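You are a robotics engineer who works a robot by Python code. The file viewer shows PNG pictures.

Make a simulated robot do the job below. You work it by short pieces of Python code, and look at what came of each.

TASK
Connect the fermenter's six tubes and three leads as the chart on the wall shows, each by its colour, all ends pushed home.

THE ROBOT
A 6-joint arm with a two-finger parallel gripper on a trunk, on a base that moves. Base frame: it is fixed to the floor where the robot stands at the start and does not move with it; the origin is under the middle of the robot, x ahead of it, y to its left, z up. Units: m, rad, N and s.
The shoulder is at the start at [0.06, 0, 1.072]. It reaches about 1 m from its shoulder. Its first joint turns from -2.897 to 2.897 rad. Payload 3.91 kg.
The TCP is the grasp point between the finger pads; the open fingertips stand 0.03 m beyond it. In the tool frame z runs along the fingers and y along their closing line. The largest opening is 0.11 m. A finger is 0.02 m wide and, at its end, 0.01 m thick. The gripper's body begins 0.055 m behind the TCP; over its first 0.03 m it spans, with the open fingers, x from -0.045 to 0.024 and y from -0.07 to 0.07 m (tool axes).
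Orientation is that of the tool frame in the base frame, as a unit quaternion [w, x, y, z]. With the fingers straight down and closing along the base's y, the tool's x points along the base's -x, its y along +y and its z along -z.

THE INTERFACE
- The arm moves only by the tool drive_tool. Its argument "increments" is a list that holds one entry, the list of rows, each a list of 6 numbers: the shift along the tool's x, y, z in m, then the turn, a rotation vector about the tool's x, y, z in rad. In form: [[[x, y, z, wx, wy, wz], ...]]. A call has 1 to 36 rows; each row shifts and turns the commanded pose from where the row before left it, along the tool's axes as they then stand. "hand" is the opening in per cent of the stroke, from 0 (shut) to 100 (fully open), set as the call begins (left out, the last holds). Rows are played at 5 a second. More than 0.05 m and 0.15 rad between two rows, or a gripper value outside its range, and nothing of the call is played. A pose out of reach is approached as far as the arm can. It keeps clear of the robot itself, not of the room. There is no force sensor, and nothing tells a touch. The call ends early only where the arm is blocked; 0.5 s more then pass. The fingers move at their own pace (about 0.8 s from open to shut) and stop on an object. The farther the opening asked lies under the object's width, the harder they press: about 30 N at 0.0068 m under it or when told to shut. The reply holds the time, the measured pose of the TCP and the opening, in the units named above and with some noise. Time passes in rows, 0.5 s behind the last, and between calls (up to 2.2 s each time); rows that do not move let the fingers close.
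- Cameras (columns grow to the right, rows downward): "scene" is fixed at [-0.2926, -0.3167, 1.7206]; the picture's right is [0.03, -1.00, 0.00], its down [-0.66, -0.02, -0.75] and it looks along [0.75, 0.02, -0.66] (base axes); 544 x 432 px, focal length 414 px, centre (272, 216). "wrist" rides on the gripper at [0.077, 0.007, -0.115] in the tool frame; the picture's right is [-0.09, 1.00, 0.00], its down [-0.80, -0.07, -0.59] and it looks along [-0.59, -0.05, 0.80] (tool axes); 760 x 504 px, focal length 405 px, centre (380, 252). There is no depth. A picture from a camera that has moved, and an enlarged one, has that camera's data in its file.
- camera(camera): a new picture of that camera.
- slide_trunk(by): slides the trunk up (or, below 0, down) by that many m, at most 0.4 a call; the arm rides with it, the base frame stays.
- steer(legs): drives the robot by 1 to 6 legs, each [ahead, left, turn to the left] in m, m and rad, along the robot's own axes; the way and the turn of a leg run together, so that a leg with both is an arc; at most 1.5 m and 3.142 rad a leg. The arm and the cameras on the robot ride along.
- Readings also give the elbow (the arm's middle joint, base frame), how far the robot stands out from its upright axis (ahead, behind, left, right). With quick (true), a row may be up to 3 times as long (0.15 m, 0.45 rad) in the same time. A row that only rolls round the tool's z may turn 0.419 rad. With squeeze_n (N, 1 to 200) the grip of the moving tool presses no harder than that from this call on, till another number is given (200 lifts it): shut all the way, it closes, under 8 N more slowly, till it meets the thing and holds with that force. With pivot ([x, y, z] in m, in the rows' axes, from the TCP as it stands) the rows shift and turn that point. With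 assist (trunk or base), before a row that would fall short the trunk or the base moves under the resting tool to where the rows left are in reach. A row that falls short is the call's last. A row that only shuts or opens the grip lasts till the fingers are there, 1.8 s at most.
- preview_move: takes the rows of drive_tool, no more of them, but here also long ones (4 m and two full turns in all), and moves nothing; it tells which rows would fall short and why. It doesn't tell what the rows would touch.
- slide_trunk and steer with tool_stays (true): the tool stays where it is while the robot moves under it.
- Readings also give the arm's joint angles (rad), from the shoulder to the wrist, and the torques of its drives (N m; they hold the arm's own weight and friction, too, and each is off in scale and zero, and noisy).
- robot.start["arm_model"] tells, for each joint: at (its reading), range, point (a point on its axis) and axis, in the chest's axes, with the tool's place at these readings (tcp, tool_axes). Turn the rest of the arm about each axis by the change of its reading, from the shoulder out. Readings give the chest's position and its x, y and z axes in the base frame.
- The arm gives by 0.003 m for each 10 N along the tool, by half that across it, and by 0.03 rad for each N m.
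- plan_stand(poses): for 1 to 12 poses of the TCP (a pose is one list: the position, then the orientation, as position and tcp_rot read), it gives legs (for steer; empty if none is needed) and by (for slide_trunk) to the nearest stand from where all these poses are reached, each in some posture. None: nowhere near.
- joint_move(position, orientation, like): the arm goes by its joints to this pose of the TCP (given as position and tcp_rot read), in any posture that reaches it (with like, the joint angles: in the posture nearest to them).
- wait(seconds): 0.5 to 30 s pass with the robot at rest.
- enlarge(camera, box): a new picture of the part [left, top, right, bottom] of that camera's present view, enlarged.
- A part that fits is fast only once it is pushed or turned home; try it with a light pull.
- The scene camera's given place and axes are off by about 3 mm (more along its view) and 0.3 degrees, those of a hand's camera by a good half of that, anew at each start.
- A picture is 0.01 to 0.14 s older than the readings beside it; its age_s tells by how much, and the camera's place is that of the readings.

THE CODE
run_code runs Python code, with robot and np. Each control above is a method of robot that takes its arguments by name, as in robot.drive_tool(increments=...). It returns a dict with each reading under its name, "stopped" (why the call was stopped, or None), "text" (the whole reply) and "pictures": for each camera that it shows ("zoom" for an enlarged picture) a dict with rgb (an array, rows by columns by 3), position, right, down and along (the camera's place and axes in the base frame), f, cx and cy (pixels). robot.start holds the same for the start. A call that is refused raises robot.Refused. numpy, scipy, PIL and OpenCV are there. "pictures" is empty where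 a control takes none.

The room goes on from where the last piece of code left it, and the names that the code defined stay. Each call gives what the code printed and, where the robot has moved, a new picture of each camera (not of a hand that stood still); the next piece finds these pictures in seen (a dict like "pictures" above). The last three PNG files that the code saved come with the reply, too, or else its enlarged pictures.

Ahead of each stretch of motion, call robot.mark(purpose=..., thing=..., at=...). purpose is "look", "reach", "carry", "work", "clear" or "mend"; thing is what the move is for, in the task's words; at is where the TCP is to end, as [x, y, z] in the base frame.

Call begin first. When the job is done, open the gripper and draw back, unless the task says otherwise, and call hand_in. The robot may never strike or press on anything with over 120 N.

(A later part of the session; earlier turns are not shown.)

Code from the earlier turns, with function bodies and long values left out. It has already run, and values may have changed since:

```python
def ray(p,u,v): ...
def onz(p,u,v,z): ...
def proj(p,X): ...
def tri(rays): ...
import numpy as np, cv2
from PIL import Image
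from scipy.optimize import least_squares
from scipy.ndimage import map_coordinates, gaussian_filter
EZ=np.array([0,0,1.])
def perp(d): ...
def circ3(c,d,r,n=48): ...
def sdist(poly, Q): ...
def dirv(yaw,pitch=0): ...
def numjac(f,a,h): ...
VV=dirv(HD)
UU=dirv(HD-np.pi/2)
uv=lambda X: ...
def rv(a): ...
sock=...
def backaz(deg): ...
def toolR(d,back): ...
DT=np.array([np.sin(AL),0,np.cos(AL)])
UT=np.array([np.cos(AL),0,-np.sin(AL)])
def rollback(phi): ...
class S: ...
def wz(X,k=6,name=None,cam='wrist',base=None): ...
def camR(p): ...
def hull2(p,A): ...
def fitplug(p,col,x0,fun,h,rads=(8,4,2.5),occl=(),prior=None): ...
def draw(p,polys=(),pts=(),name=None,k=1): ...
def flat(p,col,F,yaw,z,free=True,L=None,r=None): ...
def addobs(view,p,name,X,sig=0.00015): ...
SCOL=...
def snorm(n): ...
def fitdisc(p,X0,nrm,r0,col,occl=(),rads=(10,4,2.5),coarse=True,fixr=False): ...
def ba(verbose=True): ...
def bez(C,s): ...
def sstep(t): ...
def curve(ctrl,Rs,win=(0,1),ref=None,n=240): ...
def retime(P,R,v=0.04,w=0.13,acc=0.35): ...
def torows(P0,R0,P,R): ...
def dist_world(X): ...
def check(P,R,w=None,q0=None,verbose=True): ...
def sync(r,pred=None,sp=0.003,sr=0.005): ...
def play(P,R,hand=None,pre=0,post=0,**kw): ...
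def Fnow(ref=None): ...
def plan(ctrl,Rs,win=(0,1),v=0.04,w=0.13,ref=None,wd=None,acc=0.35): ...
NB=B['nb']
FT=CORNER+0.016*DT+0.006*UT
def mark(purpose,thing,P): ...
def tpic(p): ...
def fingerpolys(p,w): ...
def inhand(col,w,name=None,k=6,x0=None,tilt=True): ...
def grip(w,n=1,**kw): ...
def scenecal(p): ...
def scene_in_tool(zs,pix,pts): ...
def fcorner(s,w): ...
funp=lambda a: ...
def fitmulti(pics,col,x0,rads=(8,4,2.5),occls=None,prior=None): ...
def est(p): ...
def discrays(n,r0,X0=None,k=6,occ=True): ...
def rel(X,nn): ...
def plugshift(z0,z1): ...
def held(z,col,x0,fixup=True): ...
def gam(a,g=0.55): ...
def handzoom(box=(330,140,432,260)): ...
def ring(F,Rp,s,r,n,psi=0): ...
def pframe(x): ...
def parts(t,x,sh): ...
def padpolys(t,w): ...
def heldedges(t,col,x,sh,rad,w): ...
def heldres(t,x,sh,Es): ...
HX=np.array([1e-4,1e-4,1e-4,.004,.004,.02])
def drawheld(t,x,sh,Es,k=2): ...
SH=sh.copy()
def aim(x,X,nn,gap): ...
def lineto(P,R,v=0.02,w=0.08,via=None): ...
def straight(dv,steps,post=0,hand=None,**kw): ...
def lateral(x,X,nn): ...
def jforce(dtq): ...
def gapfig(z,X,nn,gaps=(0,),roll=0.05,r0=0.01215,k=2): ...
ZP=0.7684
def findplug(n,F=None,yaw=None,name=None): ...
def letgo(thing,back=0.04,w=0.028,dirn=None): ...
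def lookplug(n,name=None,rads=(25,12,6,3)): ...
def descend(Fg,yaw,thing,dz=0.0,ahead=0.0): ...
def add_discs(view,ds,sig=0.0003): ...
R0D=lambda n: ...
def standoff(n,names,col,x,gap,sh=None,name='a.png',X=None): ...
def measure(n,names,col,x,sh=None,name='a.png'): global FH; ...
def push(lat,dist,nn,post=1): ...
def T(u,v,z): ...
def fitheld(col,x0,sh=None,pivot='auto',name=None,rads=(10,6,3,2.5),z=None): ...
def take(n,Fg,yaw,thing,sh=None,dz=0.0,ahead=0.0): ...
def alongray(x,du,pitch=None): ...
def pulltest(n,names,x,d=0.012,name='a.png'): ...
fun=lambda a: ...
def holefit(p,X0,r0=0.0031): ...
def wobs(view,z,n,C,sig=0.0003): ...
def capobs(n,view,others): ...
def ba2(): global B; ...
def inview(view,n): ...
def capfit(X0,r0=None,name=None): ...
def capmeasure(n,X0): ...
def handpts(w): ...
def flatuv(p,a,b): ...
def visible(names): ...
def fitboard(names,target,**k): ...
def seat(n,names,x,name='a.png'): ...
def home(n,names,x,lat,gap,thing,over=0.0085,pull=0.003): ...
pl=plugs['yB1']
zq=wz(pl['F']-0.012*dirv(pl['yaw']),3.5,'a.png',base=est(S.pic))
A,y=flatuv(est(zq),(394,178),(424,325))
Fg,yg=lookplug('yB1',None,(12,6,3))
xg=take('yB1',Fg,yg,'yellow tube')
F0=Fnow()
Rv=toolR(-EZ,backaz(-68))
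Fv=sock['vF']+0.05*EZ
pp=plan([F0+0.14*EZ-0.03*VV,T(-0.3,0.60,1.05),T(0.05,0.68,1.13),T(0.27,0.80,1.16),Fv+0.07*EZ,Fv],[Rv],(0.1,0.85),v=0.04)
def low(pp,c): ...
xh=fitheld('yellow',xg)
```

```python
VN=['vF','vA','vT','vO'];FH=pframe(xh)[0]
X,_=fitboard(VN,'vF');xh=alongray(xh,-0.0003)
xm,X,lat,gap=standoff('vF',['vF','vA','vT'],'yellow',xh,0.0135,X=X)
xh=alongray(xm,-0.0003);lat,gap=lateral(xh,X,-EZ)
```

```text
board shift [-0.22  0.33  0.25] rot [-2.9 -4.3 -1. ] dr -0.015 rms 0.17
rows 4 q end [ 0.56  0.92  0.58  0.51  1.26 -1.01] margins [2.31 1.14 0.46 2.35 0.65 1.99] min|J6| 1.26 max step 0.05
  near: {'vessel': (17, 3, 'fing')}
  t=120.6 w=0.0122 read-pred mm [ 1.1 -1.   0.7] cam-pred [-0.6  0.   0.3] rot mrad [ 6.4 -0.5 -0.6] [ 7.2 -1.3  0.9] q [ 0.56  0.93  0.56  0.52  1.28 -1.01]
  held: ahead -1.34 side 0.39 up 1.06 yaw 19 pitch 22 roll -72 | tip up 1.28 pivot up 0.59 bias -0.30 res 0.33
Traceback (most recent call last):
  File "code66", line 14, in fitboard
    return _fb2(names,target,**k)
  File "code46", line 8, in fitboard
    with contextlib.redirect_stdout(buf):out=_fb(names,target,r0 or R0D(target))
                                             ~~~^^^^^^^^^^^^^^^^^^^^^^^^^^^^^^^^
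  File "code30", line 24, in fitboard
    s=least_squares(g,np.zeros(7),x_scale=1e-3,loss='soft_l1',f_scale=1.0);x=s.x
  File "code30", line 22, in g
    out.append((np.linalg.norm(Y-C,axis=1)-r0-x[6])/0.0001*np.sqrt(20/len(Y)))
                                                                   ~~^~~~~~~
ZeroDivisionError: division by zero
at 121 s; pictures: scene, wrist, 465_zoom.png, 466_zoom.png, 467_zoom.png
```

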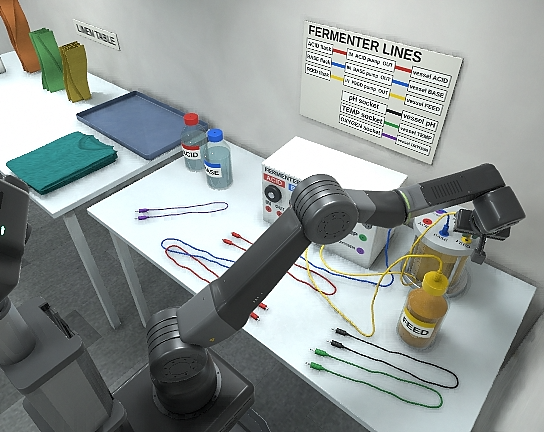

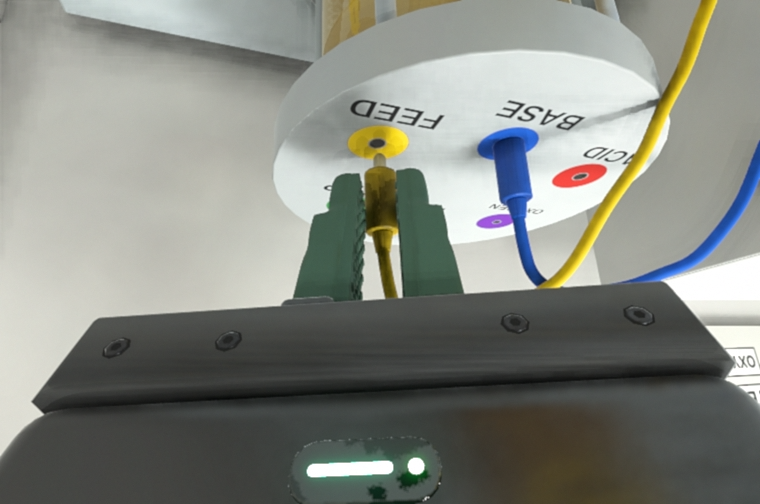

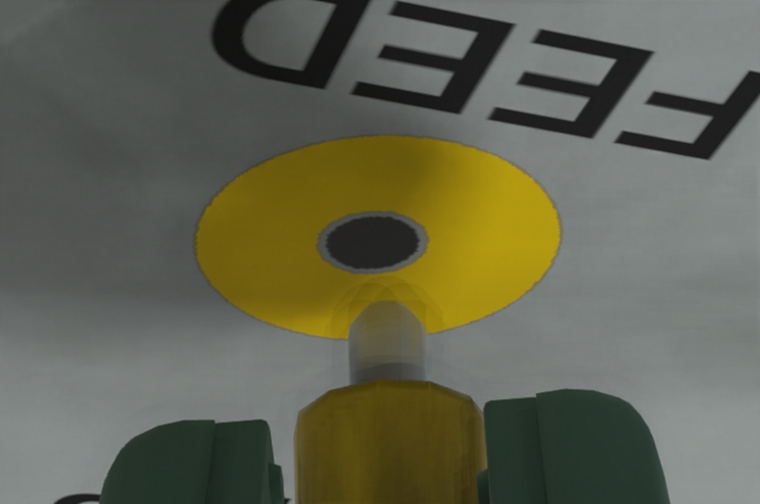

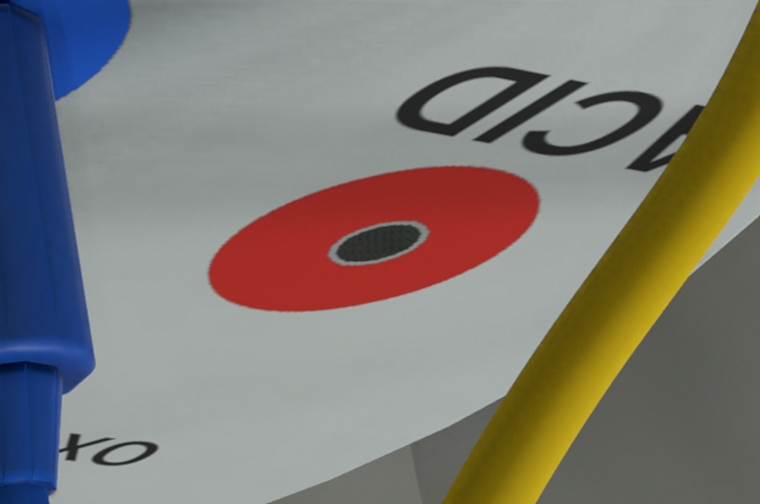

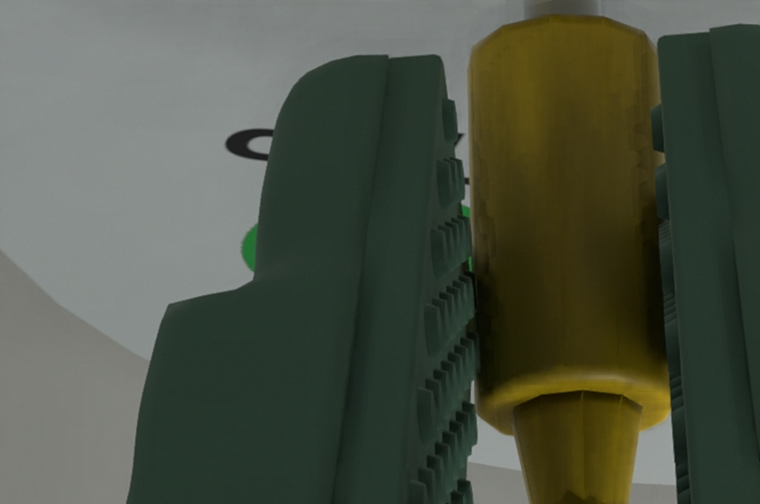

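```python
import warnings;warnings.filterwarnings('ignore')
SEATED={'bO','vB','fI','fF','fO'}
def fitboard(names,target,**k):
    if target in('fA','fB','fF'):return capmeasure(target,sock[target])
    allb=[n for n in sock if (n[0]=='v')==(target[0]=='v') and n not in('fA','fB','fF')];n0=snorm(target);r0=R0D(target);ds=[];p0=est(S.pic)
    cand=[n for n in visible(allb) if np.linalg.norm(sock[n]-sock[target])<0.2]
    for n in cand:
        z=wz(sock[n],6,None,base=p0);p=est(z);t=tpic(z)
        oc=fingerpolys(z,S.w)+([hull2(t,np.vstack([circ3(FH,DT,0.008),circ3(FH-0.04*DT,DT,0.008),circ3(FH+0.016*DT,DT,0.0035)]))] if S.w<0.02 else [])
        oc+=[hull2(p,np.vstack([circ3(sock[m],n0,0.009),circ3(sock[m]-0.04*n0,n0,0.009)])) for m in SEATED if m in allb]
        try:
            free=n not in SEATED and min(sdist(o,proj(p,circ3(sock[n],n0,r0))).min() for o in oc)>-15
            C,r_,e,E=fitdisc(p,sock[n],n0,r0,SCOL[n],oc,coarse=free,rads=(10,4,2.5) if free else (22,10,4,2.5))
        except Exception as ex:continue
        if len(E)<70 or not e<0.9 or abs(r_-r0)>0.0009:continue
        D=p['along']+np.outer((E[:,0]-p['cx'])/p['f'],p['right'])+np.outer((E[:,1]-p['cy'])/p['f'],p['down']);ds.append(dict(n=n,D=D,z=z,p=p,C=C))
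    o=p0['position']
    def g(x):
        R=rv(x[3:6]);nn=R@n0;out=[]
        for d in ds:
            C=sock[target]+x[:3]+R@(sock[d['n']]-sock[target]);Y=o+d['D']*(((C-o)@nn)/(d['D']@nn))[:,None]
            out.append((np.linalg.norm(Y-C,axis=1)-r0-x[6])/0.0001*np.sqrt(20/300)*(1.5 if d['n']==target else 1))
        return np.r_[np.concatenate(out),x[3:6]/0.005,x[6]/0.00005]
    s=least_squares(g,np.zeros(7),x_scale=1e-3,loss='soft_l1',f_scale=0.5);x=s.x;S.ds=ds
    print('  board',[d['n'] for d in ds],'shift',(x[:3]*1000).round(1),'rot',(x[3:6]*1000).round(0),'rms %.2f'%np.sqrt(np.mean(s.fun**2)))
    return sock[target]+x[:3],rv(x[3:6])@n0
xm,X,lat,gap=measure('vF',[],'yellow',xh)
xh=alongray(xm,-0.0003);lat,gap=lateral(xh,X,-EZ)
```

```text
held: ahead -1.34 side 0.40 up 1.06 yaw 19 pitch 22 roll -71 | tip up 1.27 pivot up 0.59 bias -0.30 res 0.34
  board ['vA', 'vB', 'vF', 'vO'] shift [ 0.  -0.2 -0.4] rot [-6. -0. -1.] rms 0.11
  tip off: side -0.36 up -0.57  gap 14.61  tilt 4 mrad tq [ -0.34 -26.58 -10.45  -0.31  -0.28   0.21]
at 121 s; pictures: a.png
```

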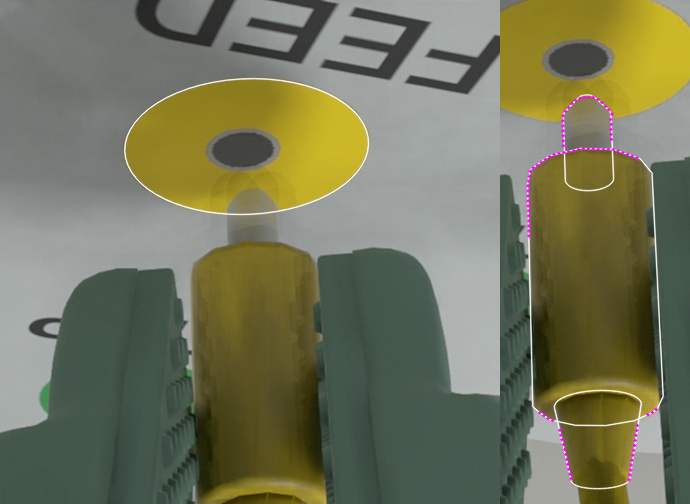

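```python
ok=home('vF',[],xh,lat-0.0002*S.R[:,1],gap,'yellow tube',over=0.008)
```

```text
t=122.3 w=0.0122 read-pred mm [-0.6  0.5  8.6] cam-pred [-0.7  1.5  8.2] rot mrad [ -4.4 -11.8  -0.5] [ -2.6 -13.8   0.9] q [ 0.56  0.94  0.59  0.53  1.24 -1.03]
  board ['vA', 'vB', 'vF', 'vO'] shift [ 0.1  0.5 -0.3] rot [-3. -3. -0.] rms 0.11
  unslipped gap 0.60 side 0.15 up -0.30 | force along 13.0 [ -0.6  -0.5 -13. ]
  t=123.2 w=0.0122 read-pred mm [  1.   -1.2 -10. ] cam-pred [ -0.8  -0.7 -11.4] rot mrad [15.6 17.8  1.6] [14.3 16.4 -0.4] q [ 0.56  0.94  0.57  0.52  1.26 -1.02]
  board ['vA', 'vB', 'vF', 'vO'] shift [-0.4  0.   0.1] rot [-2. -1. -1.] rms 0.11
  unslipped gap 0.71 side 0.15 up -0.23 | force along -4.8 [ 2.3 -1.4  4.8]
  hand moved back 0.9 mm
at 123 s; pictures: scene, wrist, a.png
```

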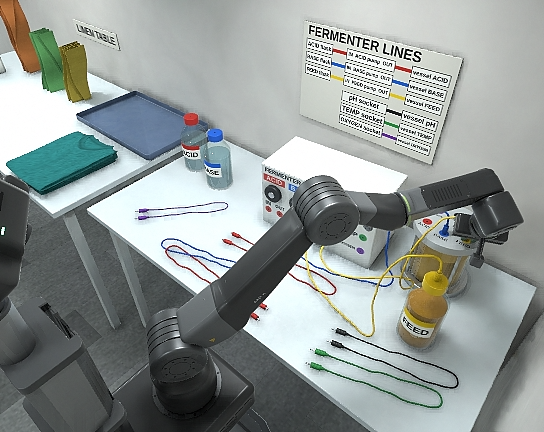

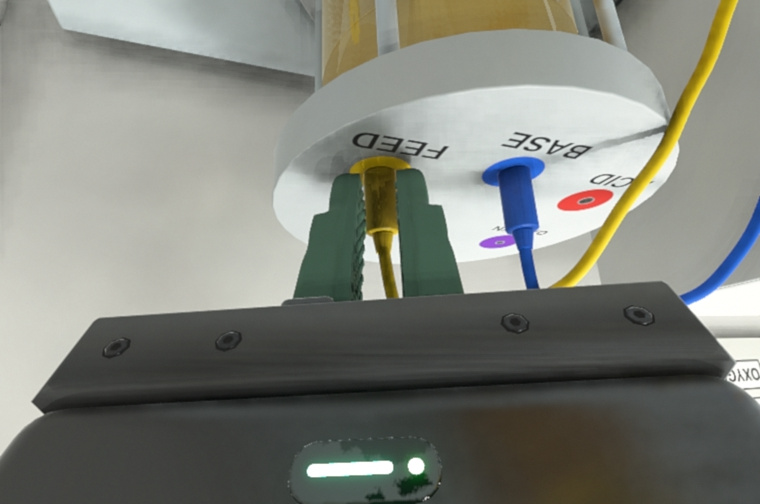

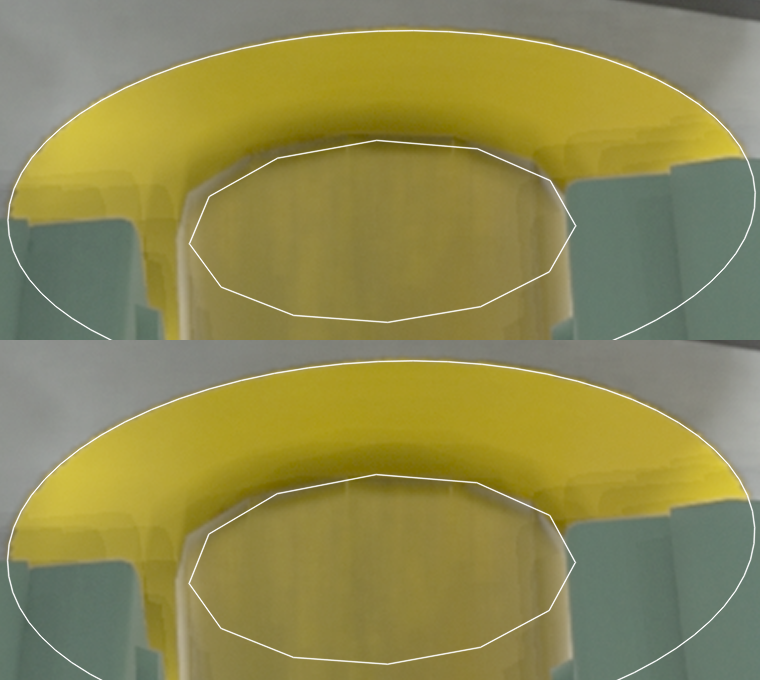

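```python
SEATED.add('vF');r=letgo('yellow tube',0.06)
WV=est(S.pic);zs=wz(sock['vA']+0.02*EZ,4,'a.png','scene');ZV=scenecal(zs)
```

```text
t=124.9 w=0.0283 read-pred mm [1.2 0.4 4.1] cam-pred [ 0.  -1.6  3. ] rot mrad [-9.7 -4.2 -2. ] [-12.1  -2.2  -5.5] q [ 0.6   0.87  0.57  0.52  1.34 -1.02]
at 125 s; pictures: scene, wrist, a.png
```

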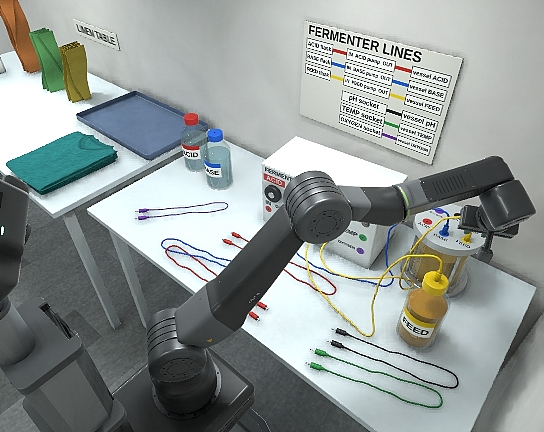

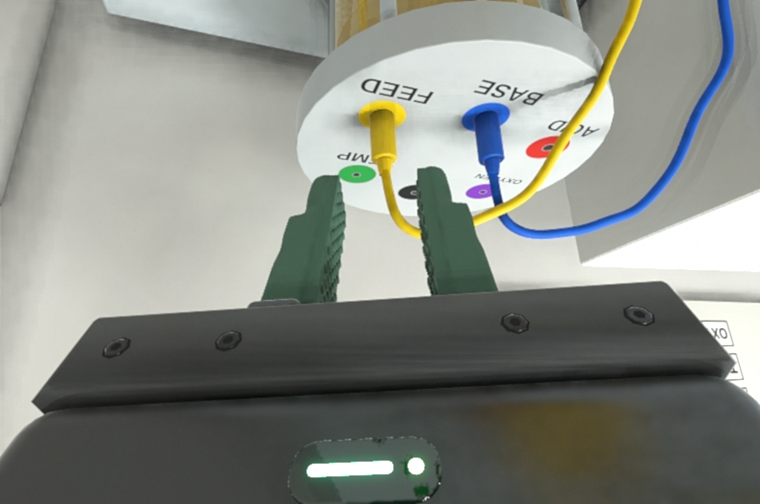

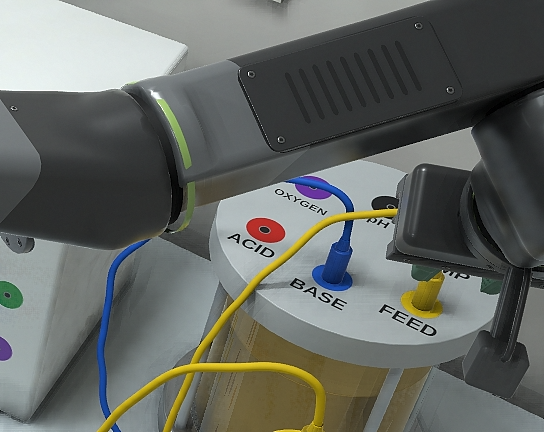

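```python
pl=findplug('v1');findplug('v2')
Rg=toolR(dirv(pl['yaw']),EZ);Fg=pl['F']+0.035*EZ;F0=Fnow();zt=S.R[:,2]
pp=plan([F0-0.10*zt+0.04*EZ,T(0.2,0.68,1.22),T(-0.35,0.56,1.10),Fg+0.10*EZ,Fg],[Rg],(0.15,0.9),v=0.048)
low(pp,3)
```

```text
v1 moved [ 0.7 -0.9] -2.4 uv [-0.652  0.506] yaw 102.1 fit 0.10 0.09
v2 moved [0. 0.] 0.3 uv [-0.6206  0.481 ] yaw 103.4 fit 0.09 0.06
rows 28 q end [-0.86  1.13  0.79  0.98  1.39  1.27] margins [2.   0.93 0.53 1.88 0.27 1.71] min|J6| 1.37 max step 0.14
  near: {'table': (35, 27, 'fing')}
[(((0.33), (0.84)), (1.03)), (((0.28), (0.77)), (1.11)), (((0.15), (0.72)), (1.13)), (((0.02), (0.67)), (1.12)), (((-0.12), (0.63)), (1.1)), (((-0.25), (0.59)), (1.06)), (((-0.38), (0.56)), (1.01)), (((-0.5), (0.54)), (0.95)), (((-0.61), (0.51)), (0.87)), (((-0.65), (0.51)), (0.8))]
at 125 s; pictures: scene, wrist, 502_zoom.png, 504_zoom.png
```

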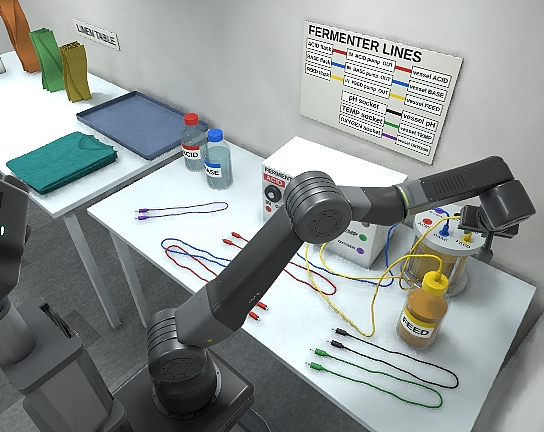

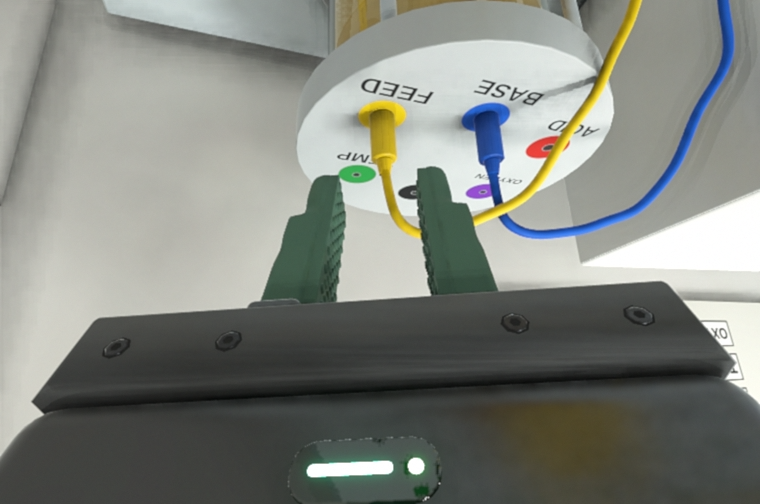

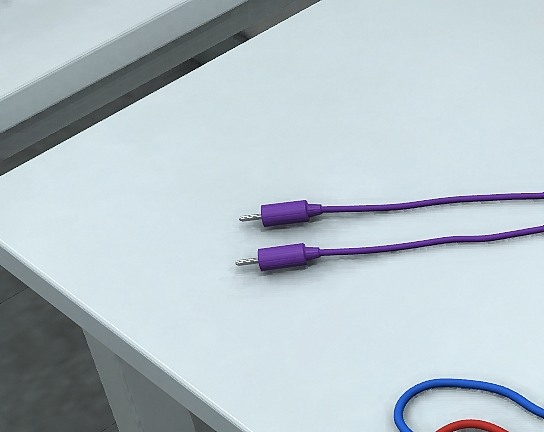

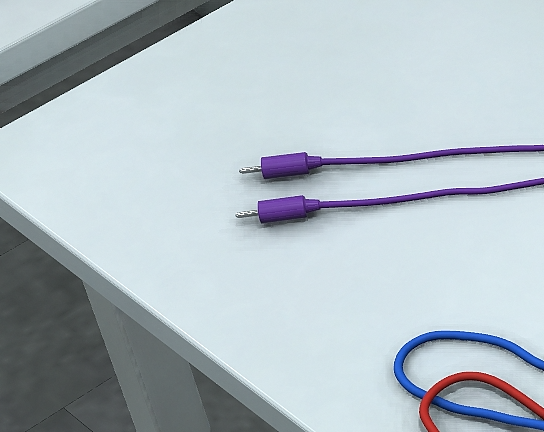

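```python
mark('reach','violet lead',pl['F']-Rg@FT);r=play(*pp)
Fg,yg=lookplug('v1','a.png')
zs=wz(sock['vA']+0.02*EZ-0.03*UU,3.5,'b.png','scene');ZV=scenecal(zs)
```

```text
t=131.6 w=0.0283 read-pred mm [ 2.3 -1.9 -4.9] cam-pred [ 3.6 -1.1 -4. ] rot mrad [-4.9 -3.4  3.2] [-7.  -4.1  2.6] q [-0.86  1.13  0.79  0.98  1.39  1.26]
v1 wrist-scene [ 1.3 -1.3] 0.8 fit 0.55 n 227 L,r [25.1   6.63]
at 132 s; pictures: scene, wrist, a.png, b.png
```

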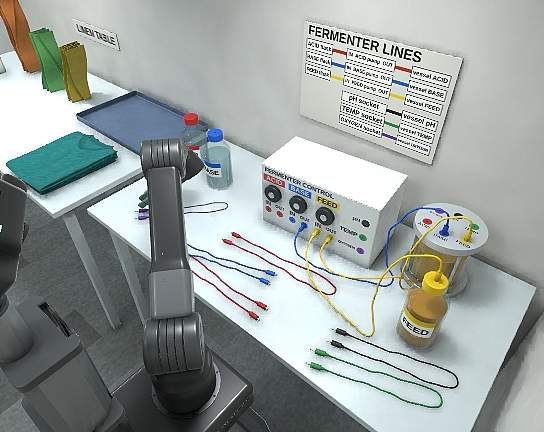

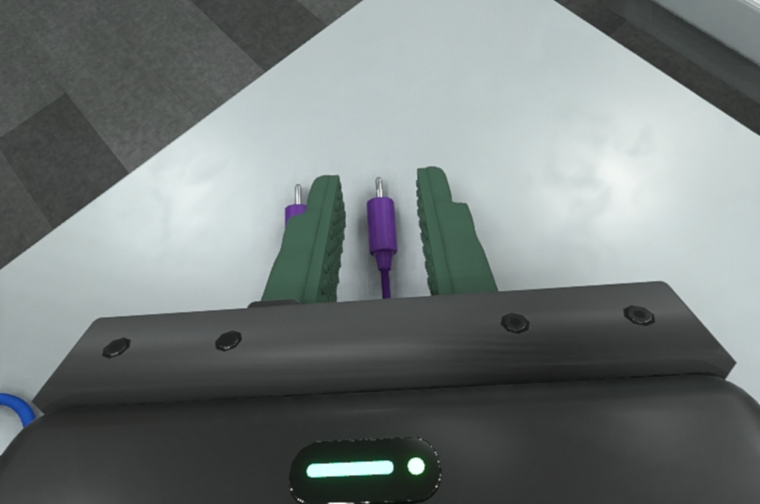

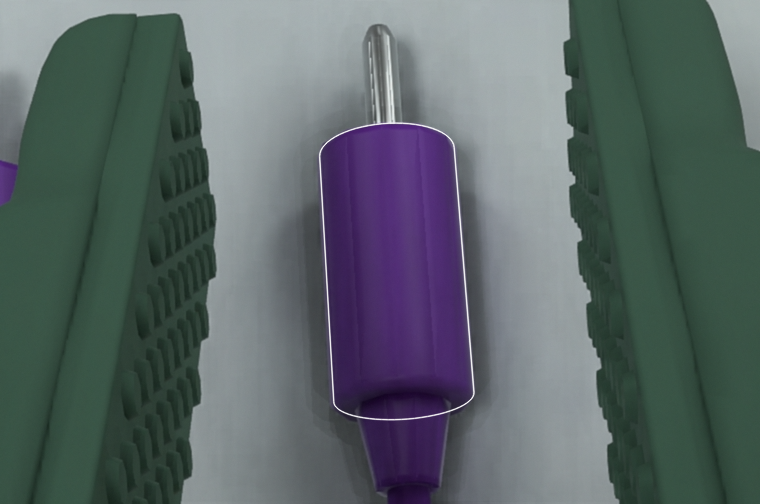

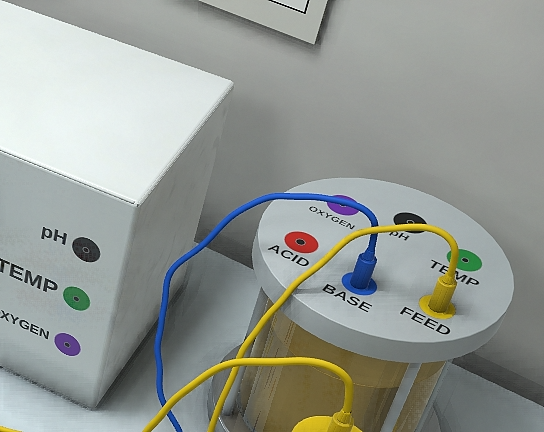

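```python
SHT=SH.copy();SHL=SH.copy();SHL[7:]=np.array([1.7,14.0,1.8,0.7])*1e-3
descend(Fg,(yg+pl['yaw'])/2,'violet lead');S.piv=ZP-S.Fpre[2]
t=tpic(S.zpre);x=np.r_[fitheld('violet',np.zeros(6),SHL,z=S.zpre,rads=(16,10,6,3))];sh=SHL.copy()
for rad in(8,4,2.5):
    Es=heldedges(t,'violet',x,sh,rad,S.w)
    def g(a): return np.r_[heldres(t,a[:6],np.r_[SHL[:7],a[6:]],Es),(a[2]-S.piv)/0.0001,a[4]/0.002,(a[6:]-SHL[7:])/0.0005]
    hh=np.r_[HX,[5e-5]*4];s=least_squares(g,np.r_[x,sh[7:]],x_scale=hh*10,jac=lambda a:numjac(g,a,hh),loss='soft_l1',f_scale=0.5);x=s.x[:6];sh[7:]=s.x[6:]
print(x*1000,sh*1000);ima=drawheld(t,x,sh,Es,1);SHL=sh.copy()
grip(0);S.piv+=0.0003;xg=fitheld('violet',x*[1,0,1,0,1,1],SHL);Image.fromarray(np.hstack([ima,S.him])).save('a.png')
F0=Fnow();Rb=toolR(NB,rollback(0));Fb=sock['OX']-0.055*NB
pp=plan([F0+0.10*EZ,T(-0.58,0.68,0.93),T(-0.3,0.66,0.93),T(0.0,0.66,0.93),Fb-0.04*NB+0.04*EZ,Fb],[Rb],(0.08,0.88),v=0.035);low(pp,3)
```

```text
rows 4 q end [-0.86  1.18  0.79  0.99  1.37  1.22] margins [2.   0.88 0.75 1.88 0.62 1.75] min|J6| 1.37 max step 0.02
  near: {'table': (0, 3, 'fing')}
  t=132.8 w=0.0283 read-pred mm [ 1.2  0.9 -0.2] cam-pred [ 0.9 -0.1 -0.1] rot mrad [ 1.4 -2.7 -4. ] [ 1.  -1.6 -4.1] q [-0.86  1.18  0.79  0.99  1.37  1.22]
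  down at [0.8045 0.1914 0.7683] tq [ -0.56 -27.68  -8.48   0.31   0.23   0.22]
  held: ahead -0.82 side -0.56 up 0.27 yaw -9 pitch -8 roll -218 | tip up 0.17 pivot up 0.44 bias -0.27 res 0.46
[  -0.6149   -0.6128   -0.0199   -9.4962    0.8691 -203.9457] [ 6.6411 24.9927 25.4459  6.1946  4.3859  2.9003  7.8573  1.0977 13.9306  0.638   0.4395]
  t=133.6 w=0.0119 read-pred mm [ 0.8  0.9 -0.3] cam-pred [ 0.5 -0.2 -0.3] rot mrad [ 0.7  0.5 -1.4] [ 0.1  0.5 -2.8] q [-0.86  1.18  0.79  0.99  1.37  1.22]
  held: ahead -0.98 side -0.01 up 0.95 yaw -3 pitch -4 roll -536 | tip up 0.89 pivot up 1.04 bias -0.61 res 0.59
rows 27 q end [0.46 0.63 1.81 1.93 0.47 0.83] margins [2.01 0.9  0.74 0.93 0.59 1.66] min|J6| 0.45 max step 0.15
  near: {'table': (12, 0, 'fing')}
[(((-0.65), (0.51)), (0.78)), (((-0.62), (0.55)), (0.85)), (((-0.54), (0.6)), (0.89)), (((-0.44), (0.63)), (0.9)), (((-0.34), (0.65)), (0.91)), (((-0.24), (0.66)), (0.91)), (((-0.13), (0.67)), (0.91)), (((-0.02), (0.69)), (0.89)), (((0.07), (0.72)), (0.85))]
at 134 s; pictures: scene, wrist, a.png
```

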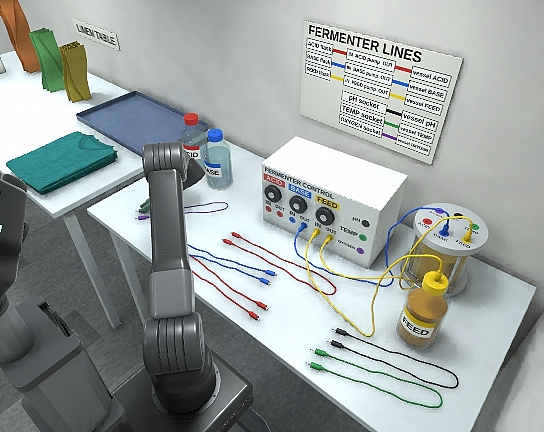

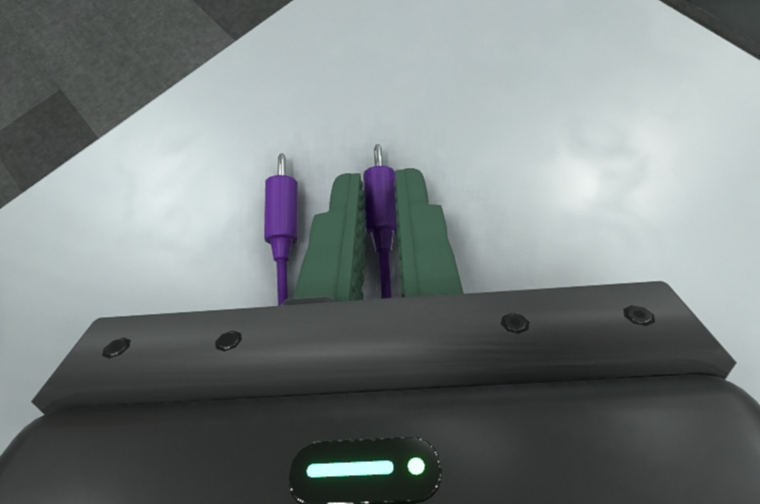

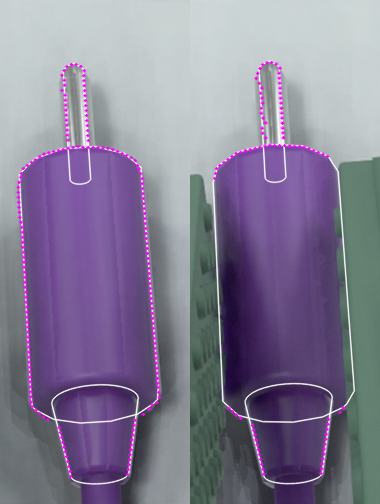

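```python
SHL[7:]=np.array([1.7,13.9,1.6,0.7])*1e-3
def heldres(t,x,sh,Es):
    P=parts(t,x,sh);return np.concatenate([sdist(P[i],Es[i])*((0.5 if sh[7]>0.002 else 0.3) if i==2 else 1) for i in range(3) if len(Es[i])])
def lateral(x,X,nn):
    F,Rp=pframe(x);tip=S.P+S.R@(F+S.pin*Rp[:,0]);e=X-tip;return e-nn*(e@nn),(X-(S.P+S.R@F))@nn
S.pin=0.0139
mark('carry','violet lead',sock['OX']-Rb@FT);r=play(*pp)
xg[5]=0
xh,X,lat,gap=measure('OX',[],'violet',fitheld('violet',xg,SHL),SHL)
```

```text
t=140.1 w=0.0122 read-pred mm [-1.7 -0.6  2.1] cam-pred [-1.2  0.4  0.9] rot mrad [ 0.7  0.7 -0.9] [-1.3 -0.6  0.1] q [0.46 0.62 1.81 1.93 0.47 0.83]
  held: ahead -1.52 side 0.16 up 1.59 yaw 7 pitch 2 roll -87 | tip up 1.62 pivot up 1.54 bias -0.13 res 0.14
  held: ahead -1.51 side 0.16 up 1.57 yaw 7 pitch 3 roll -87 | tip up 1.61 pivot up 1.52 bias -0.11 res 0.13
  board ['fI', 'fO', 'OX'] shift [-0.7  0.1  0.5] rot [ 1.  1. -0.] rms 0.12
  tip off: side -0.88 up -2.60  gap 57.04  tilt 8 mrad tq [ -0.12 -16.88  -5.52   0.69   0.56   0.1 ]
at 140 s; pictures: scene, wrist, a.png
```

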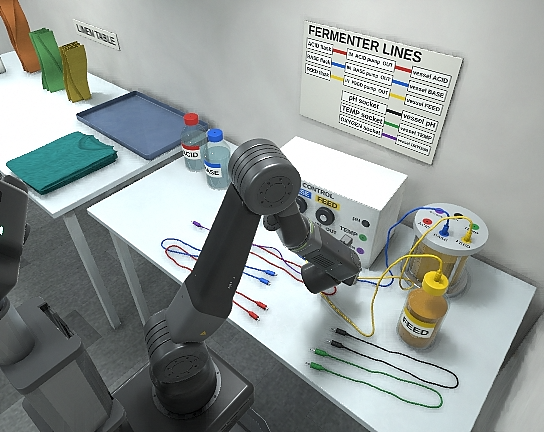

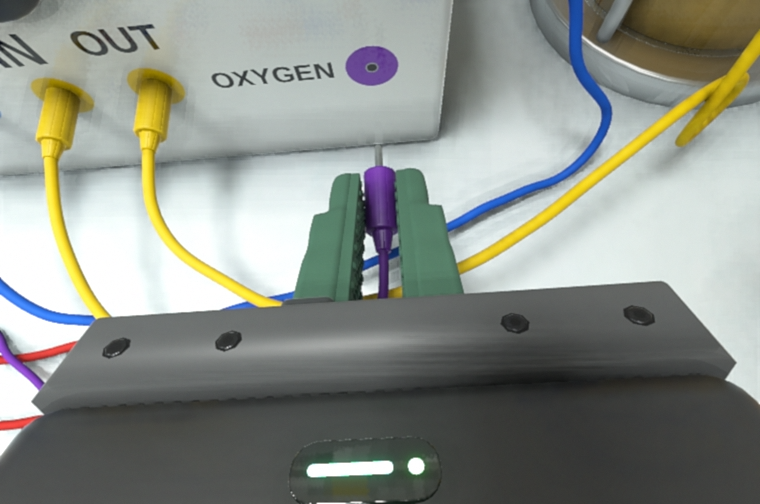

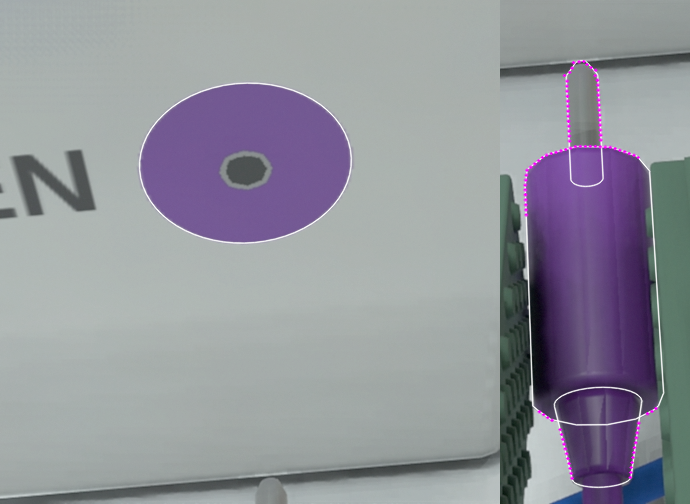

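```python
_fb4=fitboard
def fitboard(names,target,hole=True,**k):
    X,nn=_fb4(names,target)
    if target in('fA','fB','fF') or not hole:return X,nn
    try:
        z=wz(X,6,None,base=est(S.pic));p=est(z);lead=SCOL[target] in('violet','green','black');r0=0.0029 if lead else 0.0039
        oc=[hull2(tpic(z),np.vstack([circ3(FH,DT,0.0075),circ3(FH+(S.pin+0.001)*DT,DT,0.0022 if lead else 0.003)]))]
        if sdist(oc[0],proj(p,X)[None])[0]<6:return X,nn
        a,b=perp(nn);x=np.array([0,0,r0-0.0004]);g=gaussian_filter(z['rgb'].min(-1).astype(float),1.0);t=np.linspace(0,2*np.pi,60,endpoint=False);cs=np.stack([np.cos(t),np.sin(t)],1)
        for it in range(3):   # ridge of the bright metal ring
            rr=np.linspace(-0.0011,0.0011,45)/(1+0.5*it);Y=x[:2]+(x[2]+rr[None,:,None])*cs[:,None,:];Q=proj(p,X+Y[...,:1]*a+Y[...,1:]*b)
            pr=map_coordinates(g,[Q[...,1]-0.5,Q[...,0]-0.5],order=1);wv=np.clip(pr-(pr.max(1,keepdims=True)*0.5+0.5*np.maximum(pr[:,:1],pr[:,-1:])),0,None)
            k=(sdist(oc[0],Q[:,22])>3)&(wv.sum(1)>1);Yr=x[:2]+(x[2]+(wv*rr).sum(1)/(wv.sum(1)+1e-9))[:,None]*cs
            s=least_squares(lambda x:(np.linalg.norm(Yr[k]-x[:2],axis=1)-x[2])*1e4,x,x_scale=1e-3,loss='cauchy');x=s.x
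        off=x[0]*a+x[1]*b;ot=S.R.T@off;print('  ring off side %.2f up %.2f r %.2f n %d res %.2f'%(ot[1]*1e3,ot@UT*1e3,x[2]*1e3,k.sum(),np.median(np.abs(s.fun))/10))
        if k.sum()>30 and np.linalg.norm(off)<0.0009:X=X+off
    except Exception as ex:print('ring fit failed',ex)
    return X,nn
X,_=fitboard([],'OX');xh=alongray(xh,-0.0003)
xm,X,lat,gap=standoff('OX',[],'violet',xh,0.0185,SHL,X=X)
xh=alongray(xm,-0.0003);lat,gap=lateral(xh,X,NB)
```

```text
board ['fI', 'fO', 'OX'] shift [-0.7  0.1  0.5] rot [ 1.  0. -0.] rms 0.12
  ring off side -0.00 up -0.38 r 2.62 n 60 res 0.03
rows 4 q end [0.39 0.67 1.71 1.88 0.42 0.94] margins [2.42 1.39 0.86 0.94 1.55 2.06] min|J6| 0.42 max step 0.04
  near: {'unit': (22, 3, 'fing')}
  t=141.3 w=0.0122 read-pred mm [-2.   1.6 -0.8] cam-pred [ 0.3  0.8 -2.1] rot mrad [ 0.2 -2.  -5.1] [-2.7 -2.8 -7.4] q [0.4  0.67 1.72 1.91 0.42 0.91]
  held: ahead -1.57 side 0.15 up 1.55 yaw 6 pitch -12 roll -91 | tip up 1.39 pivot up 1.80 bias -0.33 res 0.30
  board ['fI', 'fO', 'TE', 'OX'] shift [-0.5 -0.5  0.3] rot [2. 3. 4.] rms 0.13
  ring off side 0.00 up -0.51 r 2.61 n 60 res 0.03
  tip off: side 0.63 up 0.39  gap 19.94  tilt 13 mrad tq [ -0.18 -17.41  -6.49   0.56   0.54   0.15]
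at 141 s; pictures: scene, wrist, a.png
```

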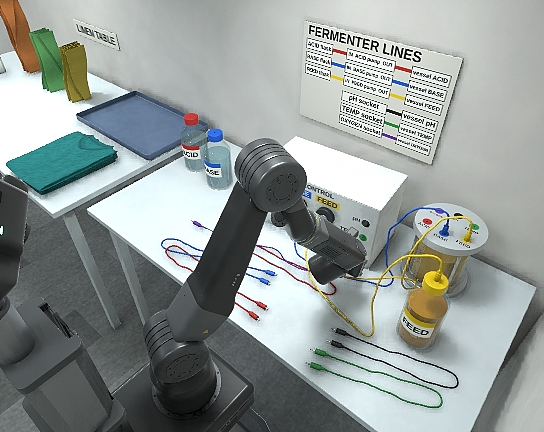

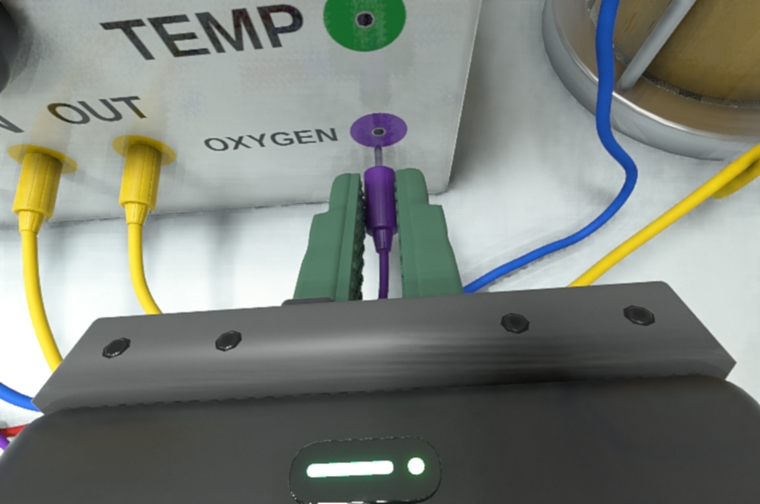

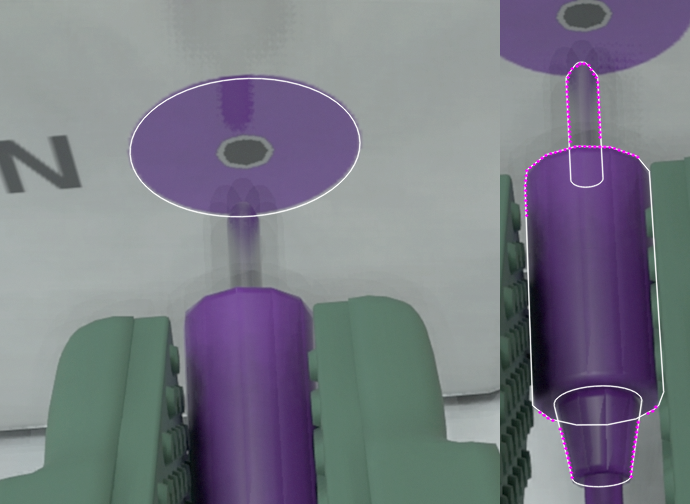

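```python
_seat=seat
def seat(n,names,x,name='a.png'):
    global fitboard
    keep=fitboard;fitboard=lambda a,b:keep(a,b,hole=False)
    try:return _seat(n,names,x,name)
    finally:fitboard=keep
ok=home('OX',[],xh,lat,gap,'violet lead',over=0.008)
```

```text
t=143.3 w=0.0122 read-pred mm [-6.8  5.8  1.5] cam-pred [-6.3  5.7  1.6] rot mrad [ 4.1  7.2 -4.5] [ 3.4  7.9 -7. ] q [0.36 0.69 1.66 1.83 0.38 1.02]
  board ['fI', 'fO', 'TE', 'OX'] shift [0.1 0.5 0.7] rot [3. 4. 1.] rms 0.12
  unslipped gap 0.76 side -0.14 up -0.50 | force along 18.9 [ 16.  -10.   -2.8]
  t=144.3 w=0.0122 read-pred mm [ 9.2 -6.5 -0.4] cam-pred [ 9.  -5.9 -1.6] rot mrad [-7.9 -9.   7.5] [ -6.1 -11.    6.7] q [0.38 0.69 1.66 1.86 0.4  0.97]
  board ['fI', 'fO', 'TE', 'OX'] shift [-0.2  0.8  0.2] rot [2. 2. 0.] rms 0.12
  unslipped gap 0.86 side -0.17 up -0.42 | force along -9.8 [-7.5  6.4  1.9]
  hand moved back 0.7 mm
at 144 s; pictures: scene, wrist, a.png
```

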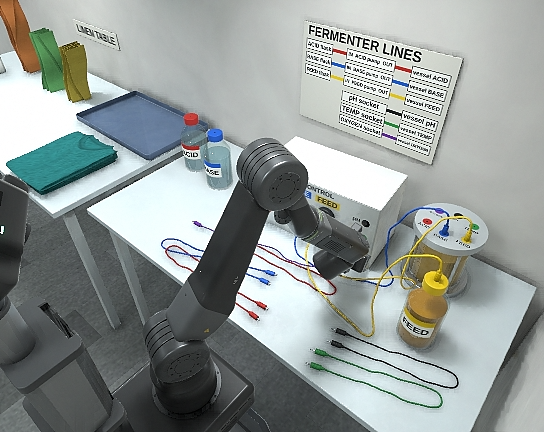

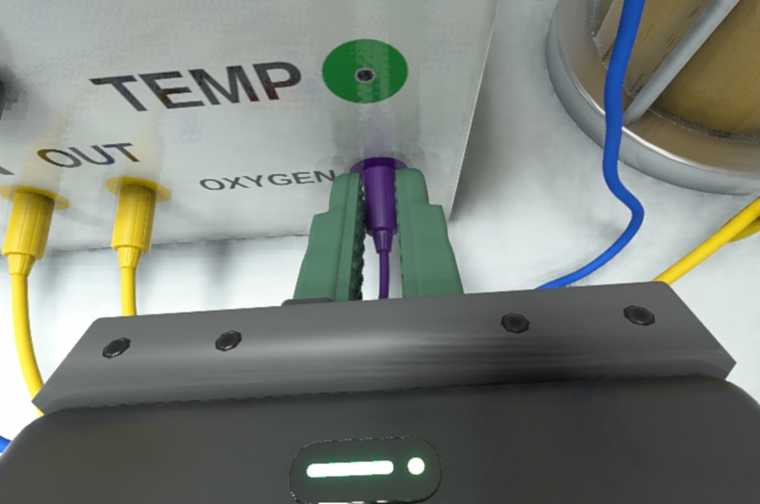

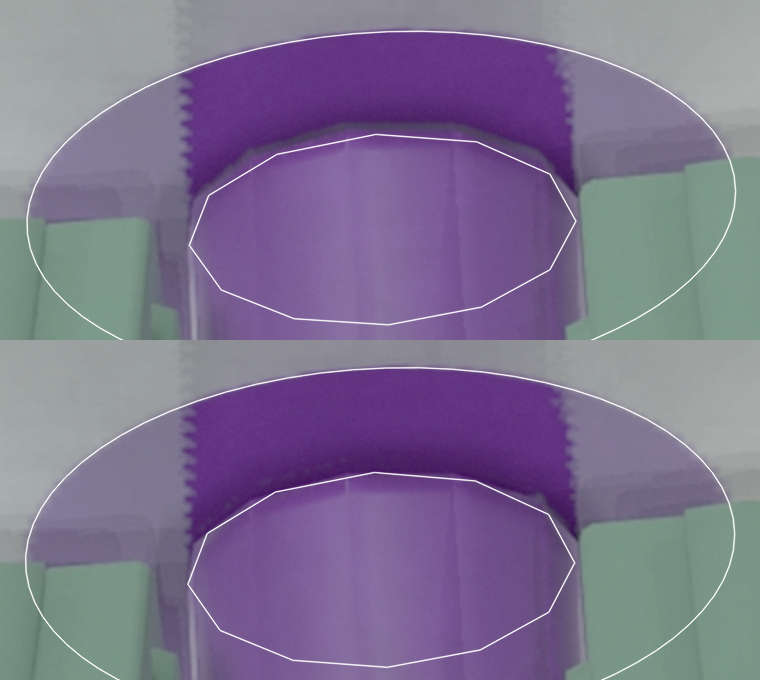

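```python
SEATED.add('OX');SC=scenecal(seen['scene'])
A=onz(SC,197,225,ZP);zs=scenecal(wz(A,6,'a.png','scene'))
r=letgo('violet lead')
```

```text
t=146.0 w=0.0284 read-pred mm [-3.8  1.3 -0.2] cam-pred [-2.9  1.6 -1.2] rot mrad [-0.9  1.   0.4] [-0.5  0.9 -1.1] q [0.4  0.59 1.75 1.79 0.42 1.02]
at 146 s; pictures: scene, wrist, a.png
```

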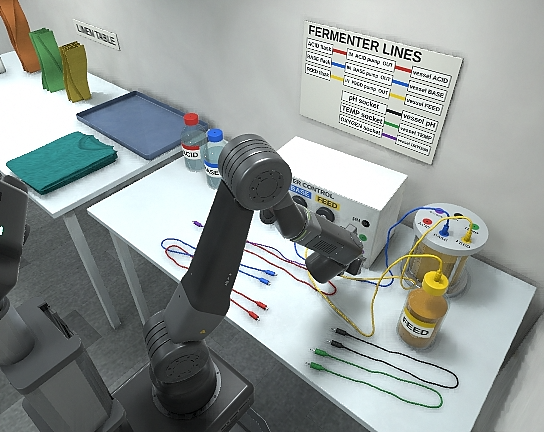

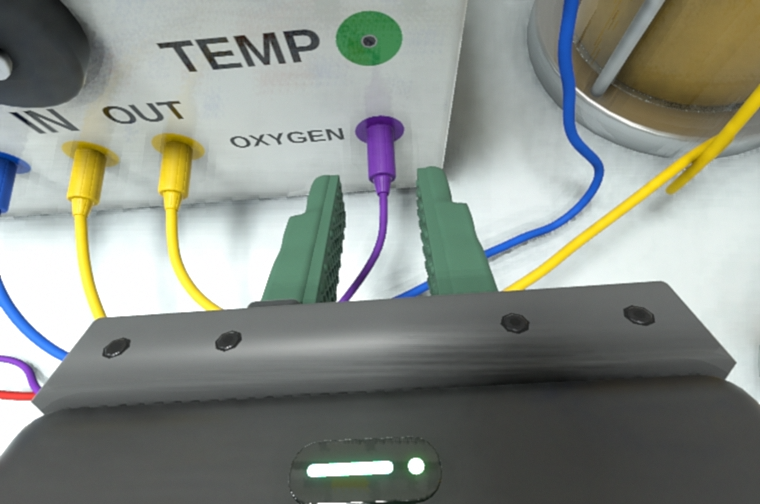

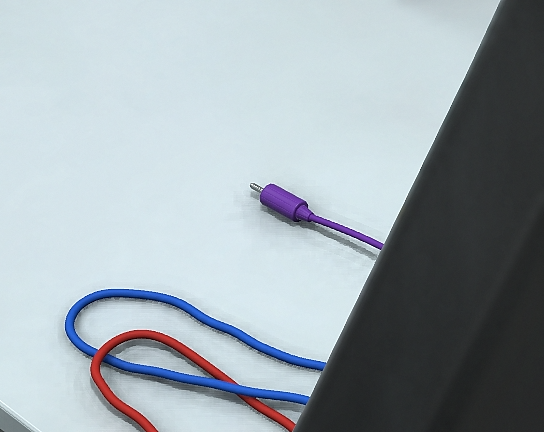

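```python
A,y=flatuv(zs,(265,192),(302,211));pl=findplug('v2',A,y)
def dense(P,n=200):
    P=np.array(P,float);c=np.r_[0,np.cumsum(np.linalg.norm(np.diff(P,axis=0),axis=1))];t=np.linspace(0,c[-1],n);return np.stack([np.interp(t,c,P[:,k]) for k in range(P.shape[1])],1)
def arc3d(pa,A,pb,B_):
    out=[];Bd=dense(B_);j0=0
    for a in A:
        ra=ray(pa,*a);c=[tri([ra,ray(pb,*b)]) for b in Bd[j0:]];sc=[e[0]+(0 if not out else 0.05*np.linalg.norm(X-out[-1])) for X,e in c];j=int(np.argmin(sc));out.append(c[j][0]);j0+=j
    return np.array(out)
ARC={}
ARC['b']=arc3d(WV,[(492,170),(497,200),(507,222),(530,234),(570,233),(610,220),(650,200),(680,155),(705,100),(722,65),(724,20)],ZV,[(372,256),(374,225),(362,207),(335,198),(290,195),(255,201),(225,222),(200,246),(175,265),(165,290),(160,340),(168,400),(180,430)])
ARC['y']=arc3d(WV,[(386,170),(390,200),(402,225),(420,233),(475,221),(510,205),(540,180),(565,140),(595,95),(618,50),(636,0)],ZV,[(453,280),(455,250),(445,234),(420,227),(380,229),(350,240),(325,258),(295,285),(265,322),(235,365),(214,425)])
for k,A3 in ARC.items():print(k,[tuple(float(round(a,3)) for a in (*uv(X),X[2])) for X in A3])
print({n:uv(sock[n]).round(3).tolist() for n in sock if n[0]=='v'})
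Rg=toolR(dirv(pl['yaw']),EZ);Fg=pl['F']+0.035*EZ;F0=Fnow();zt=S.R[:,2]
pp=plan([F0-0.05*zt+0.05*EZ,T(-0.1,0.66,0.96),T(-0.35,0.62,0.93),Fg+0.05*EZ,Fg],[Rg],(0.08,0.85),v=0.04,w=0.12)
mark('reach','violet lead',pl['F']-Rg@FT);r=play(*pp)
Fg,yg=lookplug('v2','a.png')
```

```text
uv [-0.4579  0.5939] yaw 57.0 (table 95.7)
v2 moved [ -15.3 -199.6] -47.9 uv [-0.4552  0.5939] yaw 55.5 fit 0.09 0.16
b [(0.157, 1.011, 0.898), (0.172, 0.977, 0.937), (0.184, 0.945, 0.968), (0.191, 0.915, 0.99), (0.194, 0.884, 1.007), (0.195, 0.862, 1.014), (0.176, 0.851, 1.005), (0.16, 0.84, 0.982), (0.146, 0.828, 0.952), (0.137, 0.819, 0.933), (0.138, 0.811, 0.909)]
y [(0.256, 1.048, 0.891), (0.274, 0.976, 0.954), (0.284, 0.924, 0.995), (0.285, 0.901, 1.01), (0.273, 0.874, 1.017), (0.259, 0.863, 1.012), (0.246, 0.852, 1.001), (0.236, 0.842, 0.983), (0.228, 0.827, 0.967), (0.224, 0.814, 0.951), (0.219, 0.803, 0.931)]
{'vA': [0.211, 0.881], 'vB': [0.265, 0.865], 'vF': [0.319, 0.878], 'vO': [0.217, 0.945], 'vP': [0.267, 0.959], 'vT': [0.316, 0.943]}
rows 18 q end [-0.52  0.8   1.52  1.33  0.86  1.06] margins [2.34 1.26 0.79 1.11 1.1  1.63] min|J6| 0.39 max step 0.15
  near: {'table': (35, 17, 'fing'), 'unit': (46, 0, 'fing')}
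  t=150.8 w=0.0284 read-pred mm [ 0.1 -0.6  1. ] cam-pred [ 0.6 -0.9  1.5] rot mrad [-0.5  1.  -0.2] [ 1.4 -0.5  0.1] q [-0.51  0.79  1.52  1.32  0.87  1.06]
v2 wrist-scene [ 1.  -2.6] 0.2 fit 0.55 n 222 L,r [25.25  6.61]
at 151 s; pictures: scene, wrist, a.png
```

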